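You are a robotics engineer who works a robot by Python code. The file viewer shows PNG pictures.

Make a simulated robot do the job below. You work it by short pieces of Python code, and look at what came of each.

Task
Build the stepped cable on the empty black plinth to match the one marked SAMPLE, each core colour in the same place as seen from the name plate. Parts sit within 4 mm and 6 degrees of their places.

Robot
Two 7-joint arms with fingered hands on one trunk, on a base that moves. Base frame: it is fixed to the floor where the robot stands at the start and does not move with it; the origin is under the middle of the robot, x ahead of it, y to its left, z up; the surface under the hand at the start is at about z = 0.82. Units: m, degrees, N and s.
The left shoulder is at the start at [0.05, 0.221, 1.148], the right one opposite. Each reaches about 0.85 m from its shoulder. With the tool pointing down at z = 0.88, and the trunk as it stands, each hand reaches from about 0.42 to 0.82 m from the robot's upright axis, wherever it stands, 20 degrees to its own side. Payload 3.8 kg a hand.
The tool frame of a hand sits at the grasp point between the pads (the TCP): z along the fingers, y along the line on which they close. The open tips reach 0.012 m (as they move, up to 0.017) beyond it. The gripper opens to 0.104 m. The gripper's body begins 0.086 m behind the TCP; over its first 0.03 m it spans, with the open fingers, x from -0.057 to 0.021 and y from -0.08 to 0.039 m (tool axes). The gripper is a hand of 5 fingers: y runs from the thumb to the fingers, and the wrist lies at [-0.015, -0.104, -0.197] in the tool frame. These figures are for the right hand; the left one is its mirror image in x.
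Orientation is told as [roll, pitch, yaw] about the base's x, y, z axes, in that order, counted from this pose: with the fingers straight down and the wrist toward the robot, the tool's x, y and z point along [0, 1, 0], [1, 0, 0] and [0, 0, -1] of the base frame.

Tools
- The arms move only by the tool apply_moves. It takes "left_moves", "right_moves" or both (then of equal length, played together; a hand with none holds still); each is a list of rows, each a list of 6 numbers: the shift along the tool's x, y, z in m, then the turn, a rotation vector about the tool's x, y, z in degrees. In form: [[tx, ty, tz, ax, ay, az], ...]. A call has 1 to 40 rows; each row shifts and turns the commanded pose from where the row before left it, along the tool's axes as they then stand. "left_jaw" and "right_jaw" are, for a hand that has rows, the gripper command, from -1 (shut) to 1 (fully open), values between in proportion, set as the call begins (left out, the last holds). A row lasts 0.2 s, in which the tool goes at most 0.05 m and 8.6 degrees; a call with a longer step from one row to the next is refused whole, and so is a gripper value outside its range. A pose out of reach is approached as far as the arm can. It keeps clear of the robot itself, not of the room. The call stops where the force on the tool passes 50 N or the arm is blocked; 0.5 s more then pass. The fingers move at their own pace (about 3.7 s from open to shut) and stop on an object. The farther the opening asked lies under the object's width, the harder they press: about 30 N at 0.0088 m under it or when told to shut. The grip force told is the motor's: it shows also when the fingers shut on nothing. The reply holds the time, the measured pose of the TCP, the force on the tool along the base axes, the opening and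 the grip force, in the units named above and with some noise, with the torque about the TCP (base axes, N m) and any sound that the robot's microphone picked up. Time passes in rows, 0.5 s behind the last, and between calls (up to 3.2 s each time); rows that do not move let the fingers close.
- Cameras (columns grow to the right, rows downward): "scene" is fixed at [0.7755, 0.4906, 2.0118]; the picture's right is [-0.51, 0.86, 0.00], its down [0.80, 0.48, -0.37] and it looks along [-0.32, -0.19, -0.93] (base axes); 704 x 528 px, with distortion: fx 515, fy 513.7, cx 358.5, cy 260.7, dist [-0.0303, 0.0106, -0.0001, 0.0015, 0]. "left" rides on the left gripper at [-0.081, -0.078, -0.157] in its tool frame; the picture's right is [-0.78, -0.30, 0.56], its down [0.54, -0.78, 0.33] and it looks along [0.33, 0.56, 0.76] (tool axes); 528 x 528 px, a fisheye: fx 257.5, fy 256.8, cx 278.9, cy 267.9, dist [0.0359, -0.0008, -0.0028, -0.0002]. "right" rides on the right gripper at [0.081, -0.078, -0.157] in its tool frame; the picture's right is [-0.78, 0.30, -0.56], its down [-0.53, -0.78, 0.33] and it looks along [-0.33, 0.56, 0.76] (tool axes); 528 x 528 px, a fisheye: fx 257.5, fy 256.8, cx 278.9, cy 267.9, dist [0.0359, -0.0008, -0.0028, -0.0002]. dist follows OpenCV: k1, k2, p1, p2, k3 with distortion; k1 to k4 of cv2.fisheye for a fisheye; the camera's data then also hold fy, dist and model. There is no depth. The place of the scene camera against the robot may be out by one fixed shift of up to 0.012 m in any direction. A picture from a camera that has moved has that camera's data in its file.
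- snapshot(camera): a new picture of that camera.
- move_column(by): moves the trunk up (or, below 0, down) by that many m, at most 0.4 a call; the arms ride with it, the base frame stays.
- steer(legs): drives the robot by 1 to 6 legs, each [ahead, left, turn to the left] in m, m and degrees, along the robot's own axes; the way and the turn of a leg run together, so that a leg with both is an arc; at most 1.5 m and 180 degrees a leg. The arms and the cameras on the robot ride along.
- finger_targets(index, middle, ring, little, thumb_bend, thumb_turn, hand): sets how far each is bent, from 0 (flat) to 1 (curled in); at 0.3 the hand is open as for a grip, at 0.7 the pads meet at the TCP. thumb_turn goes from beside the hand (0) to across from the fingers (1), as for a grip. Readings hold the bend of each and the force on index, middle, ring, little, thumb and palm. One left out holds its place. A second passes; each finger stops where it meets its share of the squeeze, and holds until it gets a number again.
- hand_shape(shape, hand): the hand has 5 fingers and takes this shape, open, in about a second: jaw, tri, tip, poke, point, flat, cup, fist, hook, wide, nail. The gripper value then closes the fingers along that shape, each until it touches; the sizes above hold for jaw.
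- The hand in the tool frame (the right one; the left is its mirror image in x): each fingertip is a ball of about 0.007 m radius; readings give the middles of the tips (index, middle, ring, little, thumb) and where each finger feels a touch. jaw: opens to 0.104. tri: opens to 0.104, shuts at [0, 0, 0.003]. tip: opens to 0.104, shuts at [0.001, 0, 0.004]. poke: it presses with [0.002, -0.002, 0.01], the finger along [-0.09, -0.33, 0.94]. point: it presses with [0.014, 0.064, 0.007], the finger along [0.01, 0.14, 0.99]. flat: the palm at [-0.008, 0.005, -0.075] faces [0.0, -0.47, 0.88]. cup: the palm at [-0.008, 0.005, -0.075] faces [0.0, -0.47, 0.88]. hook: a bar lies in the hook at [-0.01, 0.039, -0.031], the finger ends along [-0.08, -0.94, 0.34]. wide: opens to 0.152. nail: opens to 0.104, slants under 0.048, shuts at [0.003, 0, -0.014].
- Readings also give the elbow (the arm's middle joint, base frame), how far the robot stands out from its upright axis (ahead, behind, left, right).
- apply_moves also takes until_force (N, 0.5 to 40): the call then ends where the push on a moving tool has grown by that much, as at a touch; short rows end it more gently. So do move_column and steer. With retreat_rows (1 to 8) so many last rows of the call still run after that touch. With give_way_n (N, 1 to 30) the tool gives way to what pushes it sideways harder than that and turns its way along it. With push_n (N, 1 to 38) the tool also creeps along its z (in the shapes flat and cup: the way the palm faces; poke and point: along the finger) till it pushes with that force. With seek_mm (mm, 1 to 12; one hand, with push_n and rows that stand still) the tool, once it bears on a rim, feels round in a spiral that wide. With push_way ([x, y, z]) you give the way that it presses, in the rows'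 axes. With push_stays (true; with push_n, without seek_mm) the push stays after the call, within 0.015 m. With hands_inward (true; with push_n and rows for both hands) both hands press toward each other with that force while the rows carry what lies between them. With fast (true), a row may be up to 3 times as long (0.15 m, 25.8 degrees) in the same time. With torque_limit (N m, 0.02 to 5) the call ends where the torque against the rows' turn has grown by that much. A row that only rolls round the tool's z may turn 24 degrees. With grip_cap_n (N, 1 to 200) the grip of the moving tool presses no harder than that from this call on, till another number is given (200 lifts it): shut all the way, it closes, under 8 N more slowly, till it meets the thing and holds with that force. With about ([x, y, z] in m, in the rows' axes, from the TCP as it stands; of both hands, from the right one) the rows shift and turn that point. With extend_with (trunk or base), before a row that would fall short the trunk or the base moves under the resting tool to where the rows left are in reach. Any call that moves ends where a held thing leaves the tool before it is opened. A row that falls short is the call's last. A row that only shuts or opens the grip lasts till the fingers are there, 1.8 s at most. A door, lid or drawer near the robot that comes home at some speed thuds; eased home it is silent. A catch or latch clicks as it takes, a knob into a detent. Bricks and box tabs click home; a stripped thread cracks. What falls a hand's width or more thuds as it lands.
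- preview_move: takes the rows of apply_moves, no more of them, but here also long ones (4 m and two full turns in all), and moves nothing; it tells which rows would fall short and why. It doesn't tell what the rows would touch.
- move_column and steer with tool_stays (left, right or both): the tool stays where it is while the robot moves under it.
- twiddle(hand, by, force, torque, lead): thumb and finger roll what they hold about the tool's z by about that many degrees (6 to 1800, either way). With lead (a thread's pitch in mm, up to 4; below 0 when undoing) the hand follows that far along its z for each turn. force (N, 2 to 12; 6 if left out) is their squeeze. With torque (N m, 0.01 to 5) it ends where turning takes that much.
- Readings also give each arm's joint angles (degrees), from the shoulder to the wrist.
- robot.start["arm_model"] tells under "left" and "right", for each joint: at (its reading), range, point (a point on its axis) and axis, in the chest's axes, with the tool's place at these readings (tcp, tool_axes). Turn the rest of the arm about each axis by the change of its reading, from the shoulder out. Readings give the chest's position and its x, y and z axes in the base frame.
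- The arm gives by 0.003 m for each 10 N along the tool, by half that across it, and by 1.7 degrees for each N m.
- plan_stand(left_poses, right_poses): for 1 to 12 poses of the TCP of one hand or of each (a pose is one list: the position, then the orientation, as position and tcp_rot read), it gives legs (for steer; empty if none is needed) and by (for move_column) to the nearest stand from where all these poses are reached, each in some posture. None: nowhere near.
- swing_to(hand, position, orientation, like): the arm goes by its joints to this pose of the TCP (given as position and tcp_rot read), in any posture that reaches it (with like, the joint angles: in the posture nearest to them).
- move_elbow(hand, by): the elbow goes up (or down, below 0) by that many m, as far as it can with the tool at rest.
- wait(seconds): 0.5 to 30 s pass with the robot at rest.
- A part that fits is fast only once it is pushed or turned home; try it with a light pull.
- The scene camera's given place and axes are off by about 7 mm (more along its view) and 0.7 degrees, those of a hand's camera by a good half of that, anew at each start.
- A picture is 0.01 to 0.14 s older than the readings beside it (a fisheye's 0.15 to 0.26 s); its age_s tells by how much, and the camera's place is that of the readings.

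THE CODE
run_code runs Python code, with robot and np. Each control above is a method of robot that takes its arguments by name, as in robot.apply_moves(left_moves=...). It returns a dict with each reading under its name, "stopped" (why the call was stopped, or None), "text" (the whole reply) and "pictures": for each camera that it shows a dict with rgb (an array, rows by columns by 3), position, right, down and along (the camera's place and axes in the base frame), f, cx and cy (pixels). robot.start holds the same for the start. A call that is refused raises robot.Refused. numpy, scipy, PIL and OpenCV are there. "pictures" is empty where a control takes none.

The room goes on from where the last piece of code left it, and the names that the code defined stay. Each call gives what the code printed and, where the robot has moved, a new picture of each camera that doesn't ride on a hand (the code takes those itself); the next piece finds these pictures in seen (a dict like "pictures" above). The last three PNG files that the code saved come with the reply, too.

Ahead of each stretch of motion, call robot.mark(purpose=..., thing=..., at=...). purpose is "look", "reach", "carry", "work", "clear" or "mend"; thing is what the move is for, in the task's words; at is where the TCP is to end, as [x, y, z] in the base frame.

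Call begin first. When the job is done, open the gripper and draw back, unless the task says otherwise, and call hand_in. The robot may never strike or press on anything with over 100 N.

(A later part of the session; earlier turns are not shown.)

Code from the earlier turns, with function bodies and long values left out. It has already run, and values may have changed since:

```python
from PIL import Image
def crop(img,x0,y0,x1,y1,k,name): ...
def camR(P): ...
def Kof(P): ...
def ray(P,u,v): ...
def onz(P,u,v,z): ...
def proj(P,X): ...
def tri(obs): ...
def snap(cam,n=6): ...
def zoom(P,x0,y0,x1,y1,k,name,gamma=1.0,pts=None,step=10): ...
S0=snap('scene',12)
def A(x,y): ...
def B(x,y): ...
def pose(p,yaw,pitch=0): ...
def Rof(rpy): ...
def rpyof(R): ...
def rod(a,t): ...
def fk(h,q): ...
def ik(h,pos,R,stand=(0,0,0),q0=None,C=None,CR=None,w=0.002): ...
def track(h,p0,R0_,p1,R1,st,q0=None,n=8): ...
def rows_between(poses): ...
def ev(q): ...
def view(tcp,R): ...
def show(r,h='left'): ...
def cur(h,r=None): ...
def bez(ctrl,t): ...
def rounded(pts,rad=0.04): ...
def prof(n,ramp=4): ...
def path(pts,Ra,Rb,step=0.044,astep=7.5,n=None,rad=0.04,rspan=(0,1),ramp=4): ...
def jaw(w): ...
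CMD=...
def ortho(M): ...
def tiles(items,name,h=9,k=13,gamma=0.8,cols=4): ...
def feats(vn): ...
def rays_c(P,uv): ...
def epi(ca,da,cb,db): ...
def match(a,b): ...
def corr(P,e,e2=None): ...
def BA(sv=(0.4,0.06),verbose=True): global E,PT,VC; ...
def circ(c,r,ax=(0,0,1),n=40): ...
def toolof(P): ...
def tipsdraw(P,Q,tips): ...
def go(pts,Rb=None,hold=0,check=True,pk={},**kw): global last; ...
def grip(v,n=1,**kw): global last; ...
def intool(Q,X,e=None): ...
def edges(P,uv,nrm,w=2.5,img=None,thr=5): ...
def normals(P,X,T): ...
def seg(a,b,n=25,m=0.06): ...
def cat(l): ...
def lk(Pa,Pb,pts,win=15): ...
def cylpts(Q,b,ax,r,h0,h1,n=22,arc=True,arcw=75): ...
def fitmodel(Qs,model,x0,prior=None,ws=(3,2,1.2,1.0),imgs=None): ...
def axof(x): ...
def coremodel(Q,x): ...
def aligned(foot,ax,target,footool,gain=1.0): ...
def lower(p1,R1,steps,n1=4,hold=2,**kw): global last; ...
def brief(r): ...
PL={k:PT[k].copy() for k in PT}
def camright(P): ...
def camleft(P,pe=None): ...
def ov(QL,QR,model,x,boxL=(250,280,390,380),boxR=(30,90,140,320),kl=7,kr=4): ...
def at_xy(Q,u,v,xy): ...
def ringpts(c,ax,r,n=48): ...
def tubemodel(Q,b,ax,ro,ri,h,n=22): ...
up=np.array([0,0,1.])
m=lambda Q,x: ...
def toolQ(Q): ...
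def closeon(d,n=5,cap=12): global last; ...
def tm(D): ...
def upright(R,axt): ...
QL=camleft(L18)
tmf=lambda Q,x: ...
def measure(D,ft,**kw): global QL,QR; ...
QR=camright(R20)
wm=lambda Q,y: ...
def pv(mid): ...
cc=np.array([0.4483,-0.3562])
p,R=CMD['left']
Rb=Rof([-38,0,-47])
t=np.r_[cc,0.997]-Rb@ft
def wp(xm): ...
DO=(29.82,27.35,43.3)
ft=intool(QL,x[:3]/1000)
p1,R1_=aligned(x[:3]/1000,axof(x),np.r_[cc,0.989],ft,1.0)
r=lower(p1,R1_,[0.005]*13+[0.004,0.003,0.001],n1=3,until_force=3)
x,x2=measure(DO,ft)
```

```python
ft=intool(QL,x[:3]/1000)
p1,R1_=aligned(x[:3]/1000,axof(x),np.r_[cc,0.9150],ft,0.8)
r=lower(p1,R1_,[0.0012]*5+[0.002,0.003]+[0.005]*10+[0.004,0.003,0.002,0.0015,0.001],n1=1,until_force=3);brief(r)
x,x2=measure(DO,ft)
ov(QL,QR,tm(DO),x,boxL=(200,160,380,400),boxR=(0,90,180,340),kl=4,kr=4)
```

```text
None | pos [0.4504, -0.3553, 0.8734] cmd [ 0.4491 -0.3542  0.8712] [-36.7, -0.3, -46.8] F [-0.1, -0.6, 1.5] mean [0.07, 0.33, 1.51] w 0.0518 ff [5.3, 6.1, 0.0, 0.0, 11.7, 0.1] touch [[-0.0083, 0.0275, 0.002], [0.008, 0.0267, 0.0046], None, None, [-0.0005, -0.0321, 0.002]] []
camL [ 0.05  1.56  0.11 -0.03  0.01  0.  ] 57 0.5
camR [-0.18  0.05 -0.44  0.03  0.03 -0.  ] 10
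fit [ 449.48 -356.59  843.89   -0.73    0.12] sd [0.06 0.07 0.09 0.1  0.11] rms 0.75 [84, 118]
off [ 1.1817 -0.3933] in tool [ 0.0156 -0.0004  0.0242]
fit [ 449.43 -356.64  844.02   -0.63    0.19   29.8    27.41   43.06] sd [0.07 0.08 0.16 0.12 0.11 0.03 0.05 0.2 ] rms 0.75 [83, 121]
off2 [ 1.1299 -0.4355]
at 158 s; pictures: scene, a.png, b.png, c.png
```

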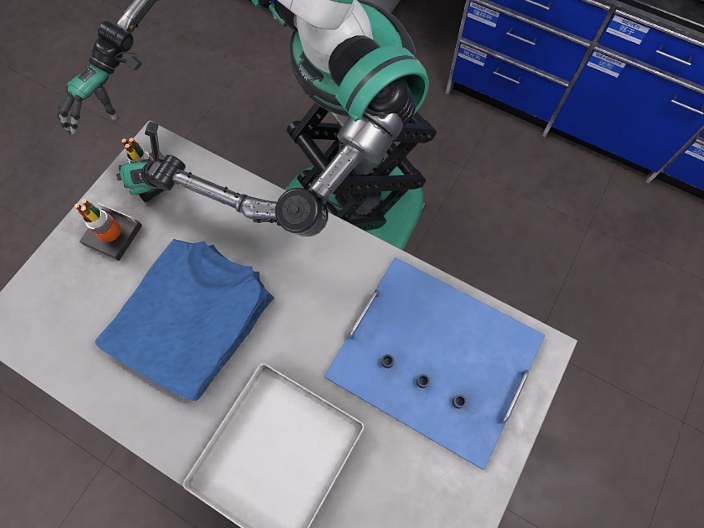

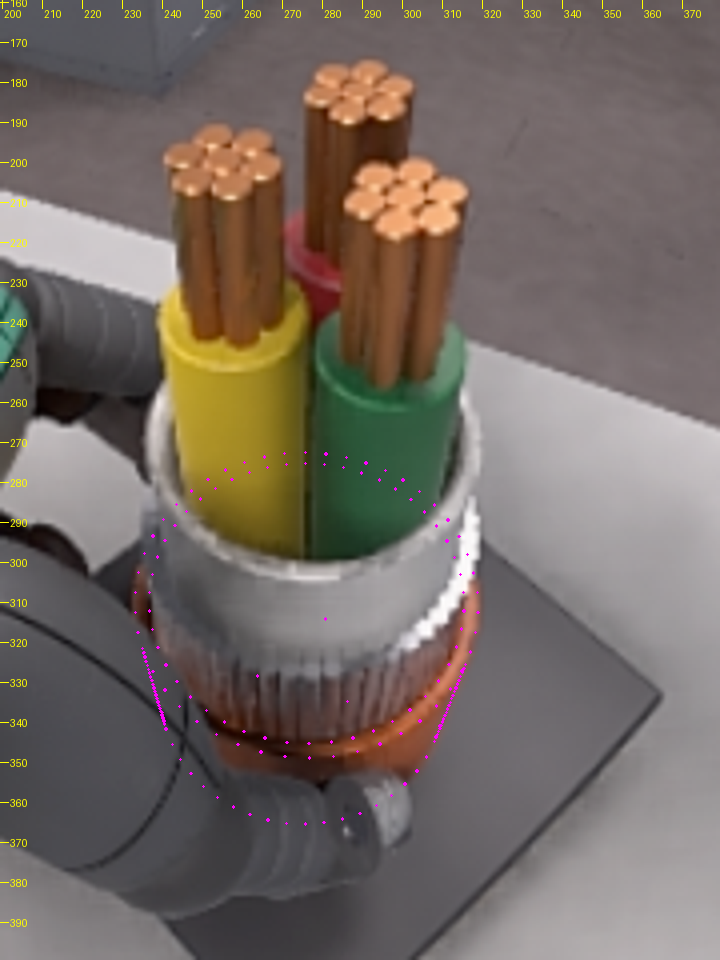

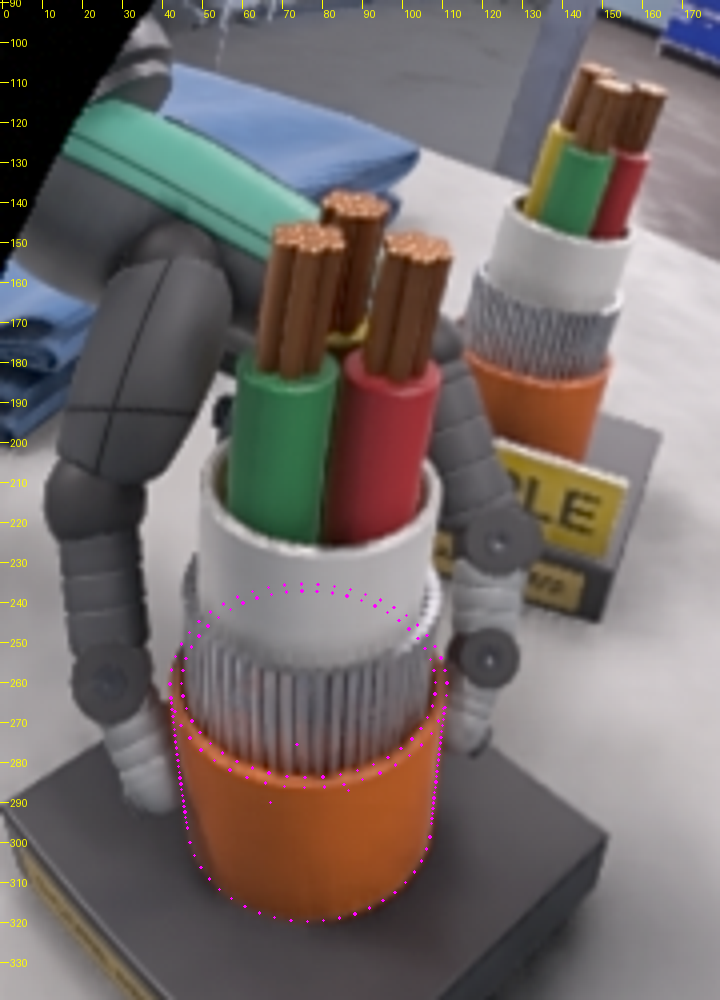

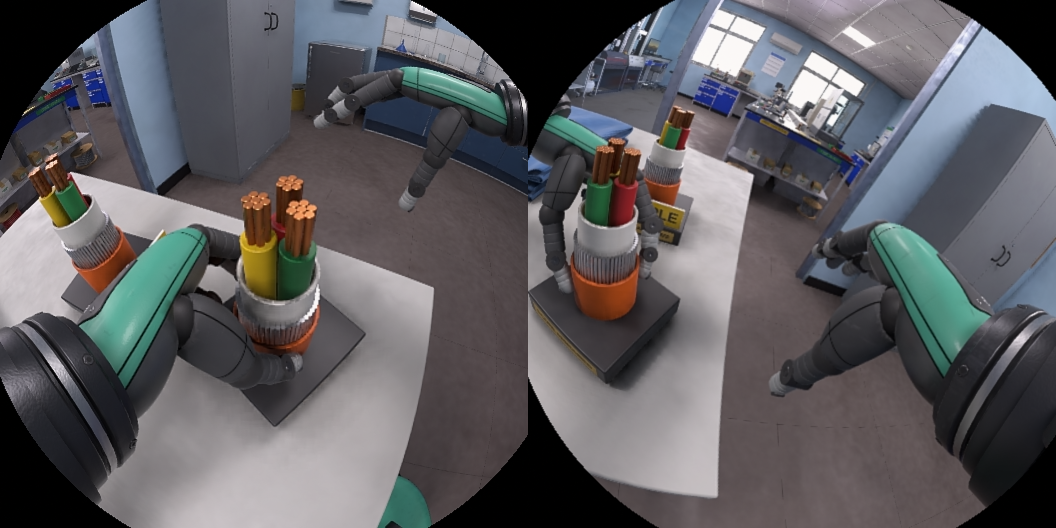

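```python
xO=x.copy();p,R=CMD['left'];end=np.array([0.53,-0.16,1.06])
robot.mark(purpose='clear',thing='orange outer sleeve',at=end.tolist())
r=grip(jaw(0.088),1);brief(r)
assert r['left_gripper_width']>0.08
r=go([p+[0.036,0.036,0.14],end],Rof([-30,0,-47]),hold=2,pk=dict(step=0.035,ramp=4,rad=0.04,rspan=(0.5,1)),left_jaw=1);brief(r)
LF=snap('left',12);RF=snap('right',12);SF=snap('scene',10);QL=camleft(LF);QR=camright(RF)
pc=np.mean([PL[k] for k in('c1','c2','c3','c4')],0)[:2]*1000
for nm,D in [('orange',DO),('armour',(25.95,23.4,67.3)),('white',(22.75,20.1,90.4))]:
    def mm(Q,y):
        b=np.r_[y[:2],y[2]]/1000;h=D[2]/1000
        return cat([cylpts(Q,b,up,D[0]/1000,h-0.02 if nm!='orange' else 0.002,h-0.002,arc=nm=='orange'),cylpts(Q,b+up*h,up,D[1]/1000,0,0.0001)])
    y=fitmodel([QL,QR],mm,[448.6,-356.3,843.8],ws=(1.5,1,1));print(nm,'off centre',y[:2]-pc,'top',y[2]+D[2])
sc=np.mean([PL[k] for k in('sg','sr','sy')],0)[:2]
pts=np.vstack([circ(np.r_[c,z],rr_,n=36) for c in(sc,pc/1000) for z,rr_ in[(0.887,0.0298),(0.911,0.026),(0.9342,0.0228)]])
zoom(QR,0,90,180,390,3,'a.png',0.8,pts=proj(QR,pts));zoom(SF,60,125,200,275,6,'b.png',0.8);Image.fromarray(np.hstack([LF['rgb'],RF['rgb']])).save('c.png')
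d=np.abs(SF['rgb'].astype(float)-S0['rgb']).max(2)
print('shift of other things, px',np.round(lk(S0,SF,[(122,170),(158,149),(80,241),(394,257),(324,376),(545,335),(97,342),(263,365)])[:,:2]-[(122,170),(158,149),(80,241),(394,257),(324,376),(545,335),(97,342),(263,365)],2).tolist())
```

```text
None | pos [0.4505, -0.3553, 0.8731] cmd [ 0.4491 -0.3542  0.8712] [-36.7, -0.3, -46.8] F [0.1, -0.4, -0.3] mean [0.04, -0.06, 0.34] w 0.0891 ff [0.1, 0.0, 0.0, 0.1, 0.0, 0.0] touch None []
None | pos [0.5316, -0.1589, 1.0618] cmd [ 0.53 -0.16  1.06] [-30.4, 0.0, -46.8] F [-0.5, 0.3, 0.1] mean [-0.01, 0.04, 0.16] w 0.1037 ff [0.1, 0.0, 0.0, 0.0, 0.0, 0.1] touch None []
camL [-0.49  1.52  0.14 -0.02 -0.01 -0.  ] 107 0.51
camR [-0.21  0.15 -0.22  0.02  0.02  0.02] 10
fit [ 449.46 -356.45  842.88] sd [0.07 0.05 0.13] rms 0.84 [121, 132]
orange off centre [ 1.3573 -0.2895] top 886.1759990933886
fit [ 448.99 -356.25  843.31] sd [0.06 0.05 0.13] rms 0.67 [90, 100]
armour off centre [ 0.8898 -0.0897] top 910.6071861978062
fit [ 448.71 -356.32  843.72] sd [0.06 0.05 0.1 ] rms 0.74 [89, 107]
white off centre [ 0.6072 -0.1596] top 934.1236349101424
shift of other things, px [[-0.85, -0.35], [-2.47, 0.79], [0.01, 0.05], [0.15, 0.34], [-0.21, -0.19], [-0.21, 0.14], [0.04, 0.01], [-0.02, 0.06]]
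at 163 s; pictures: scene, a.png, b.png, c.png
```

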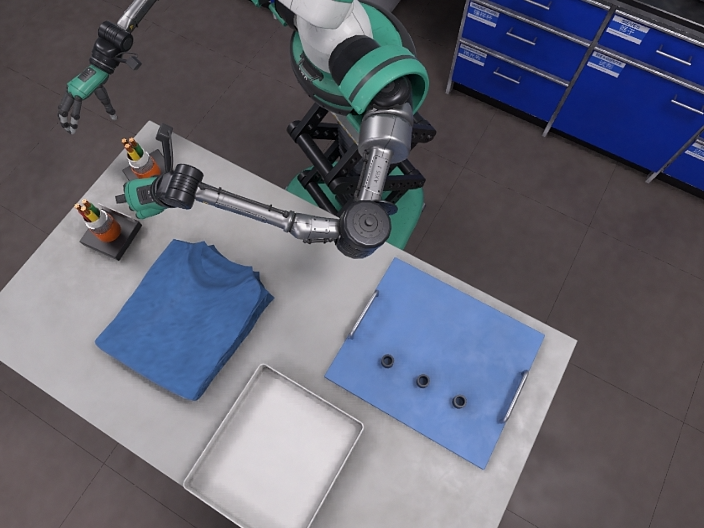

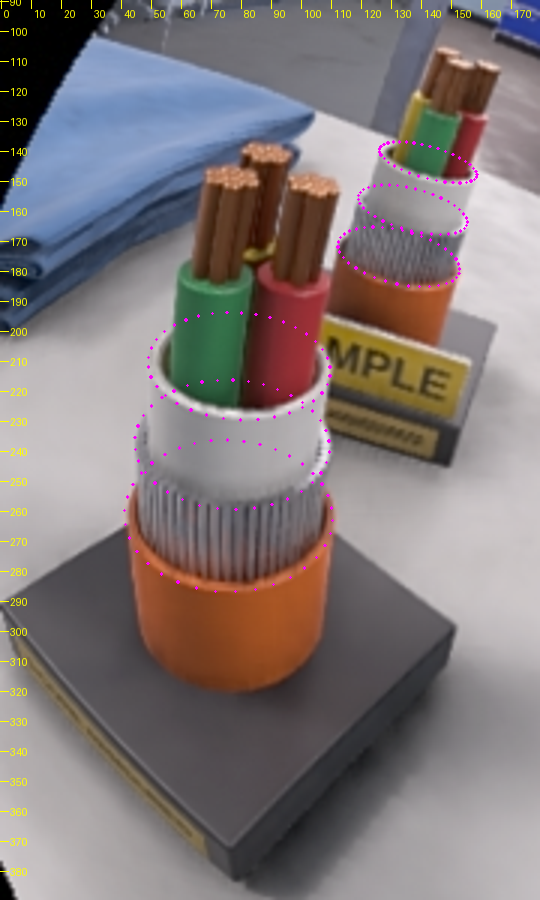

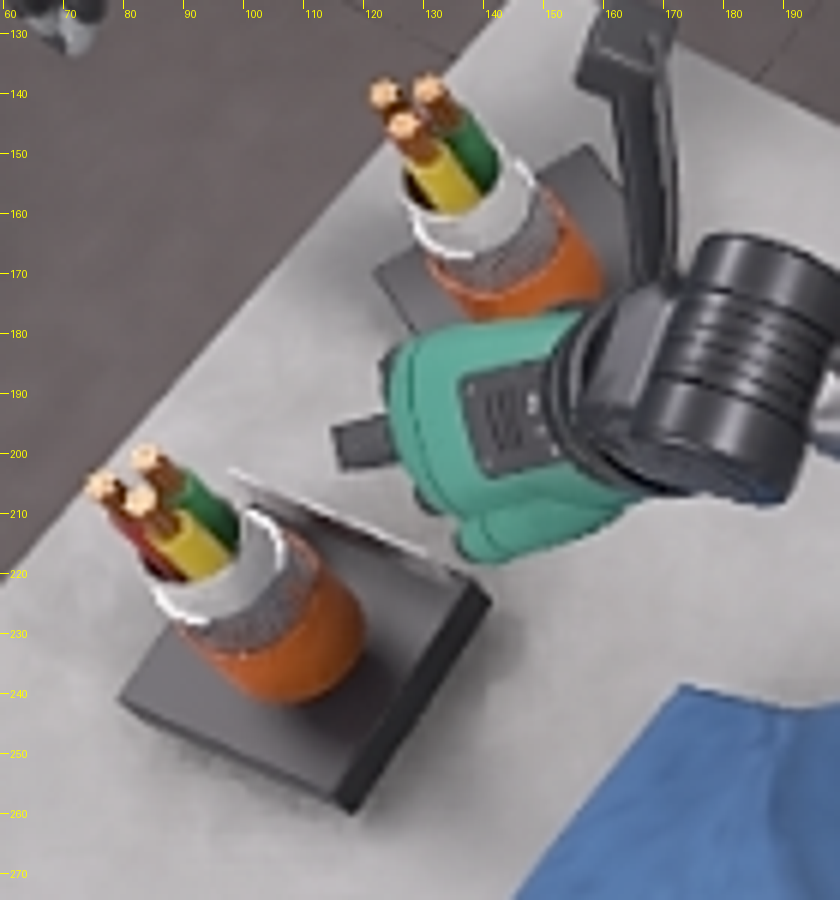

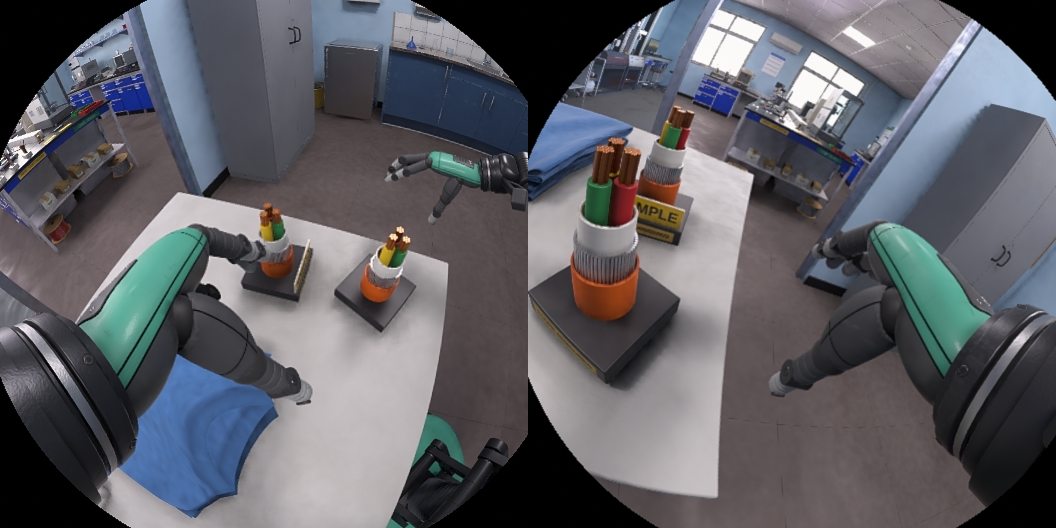

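Request:
hand_in()

```text
Handed in.
```

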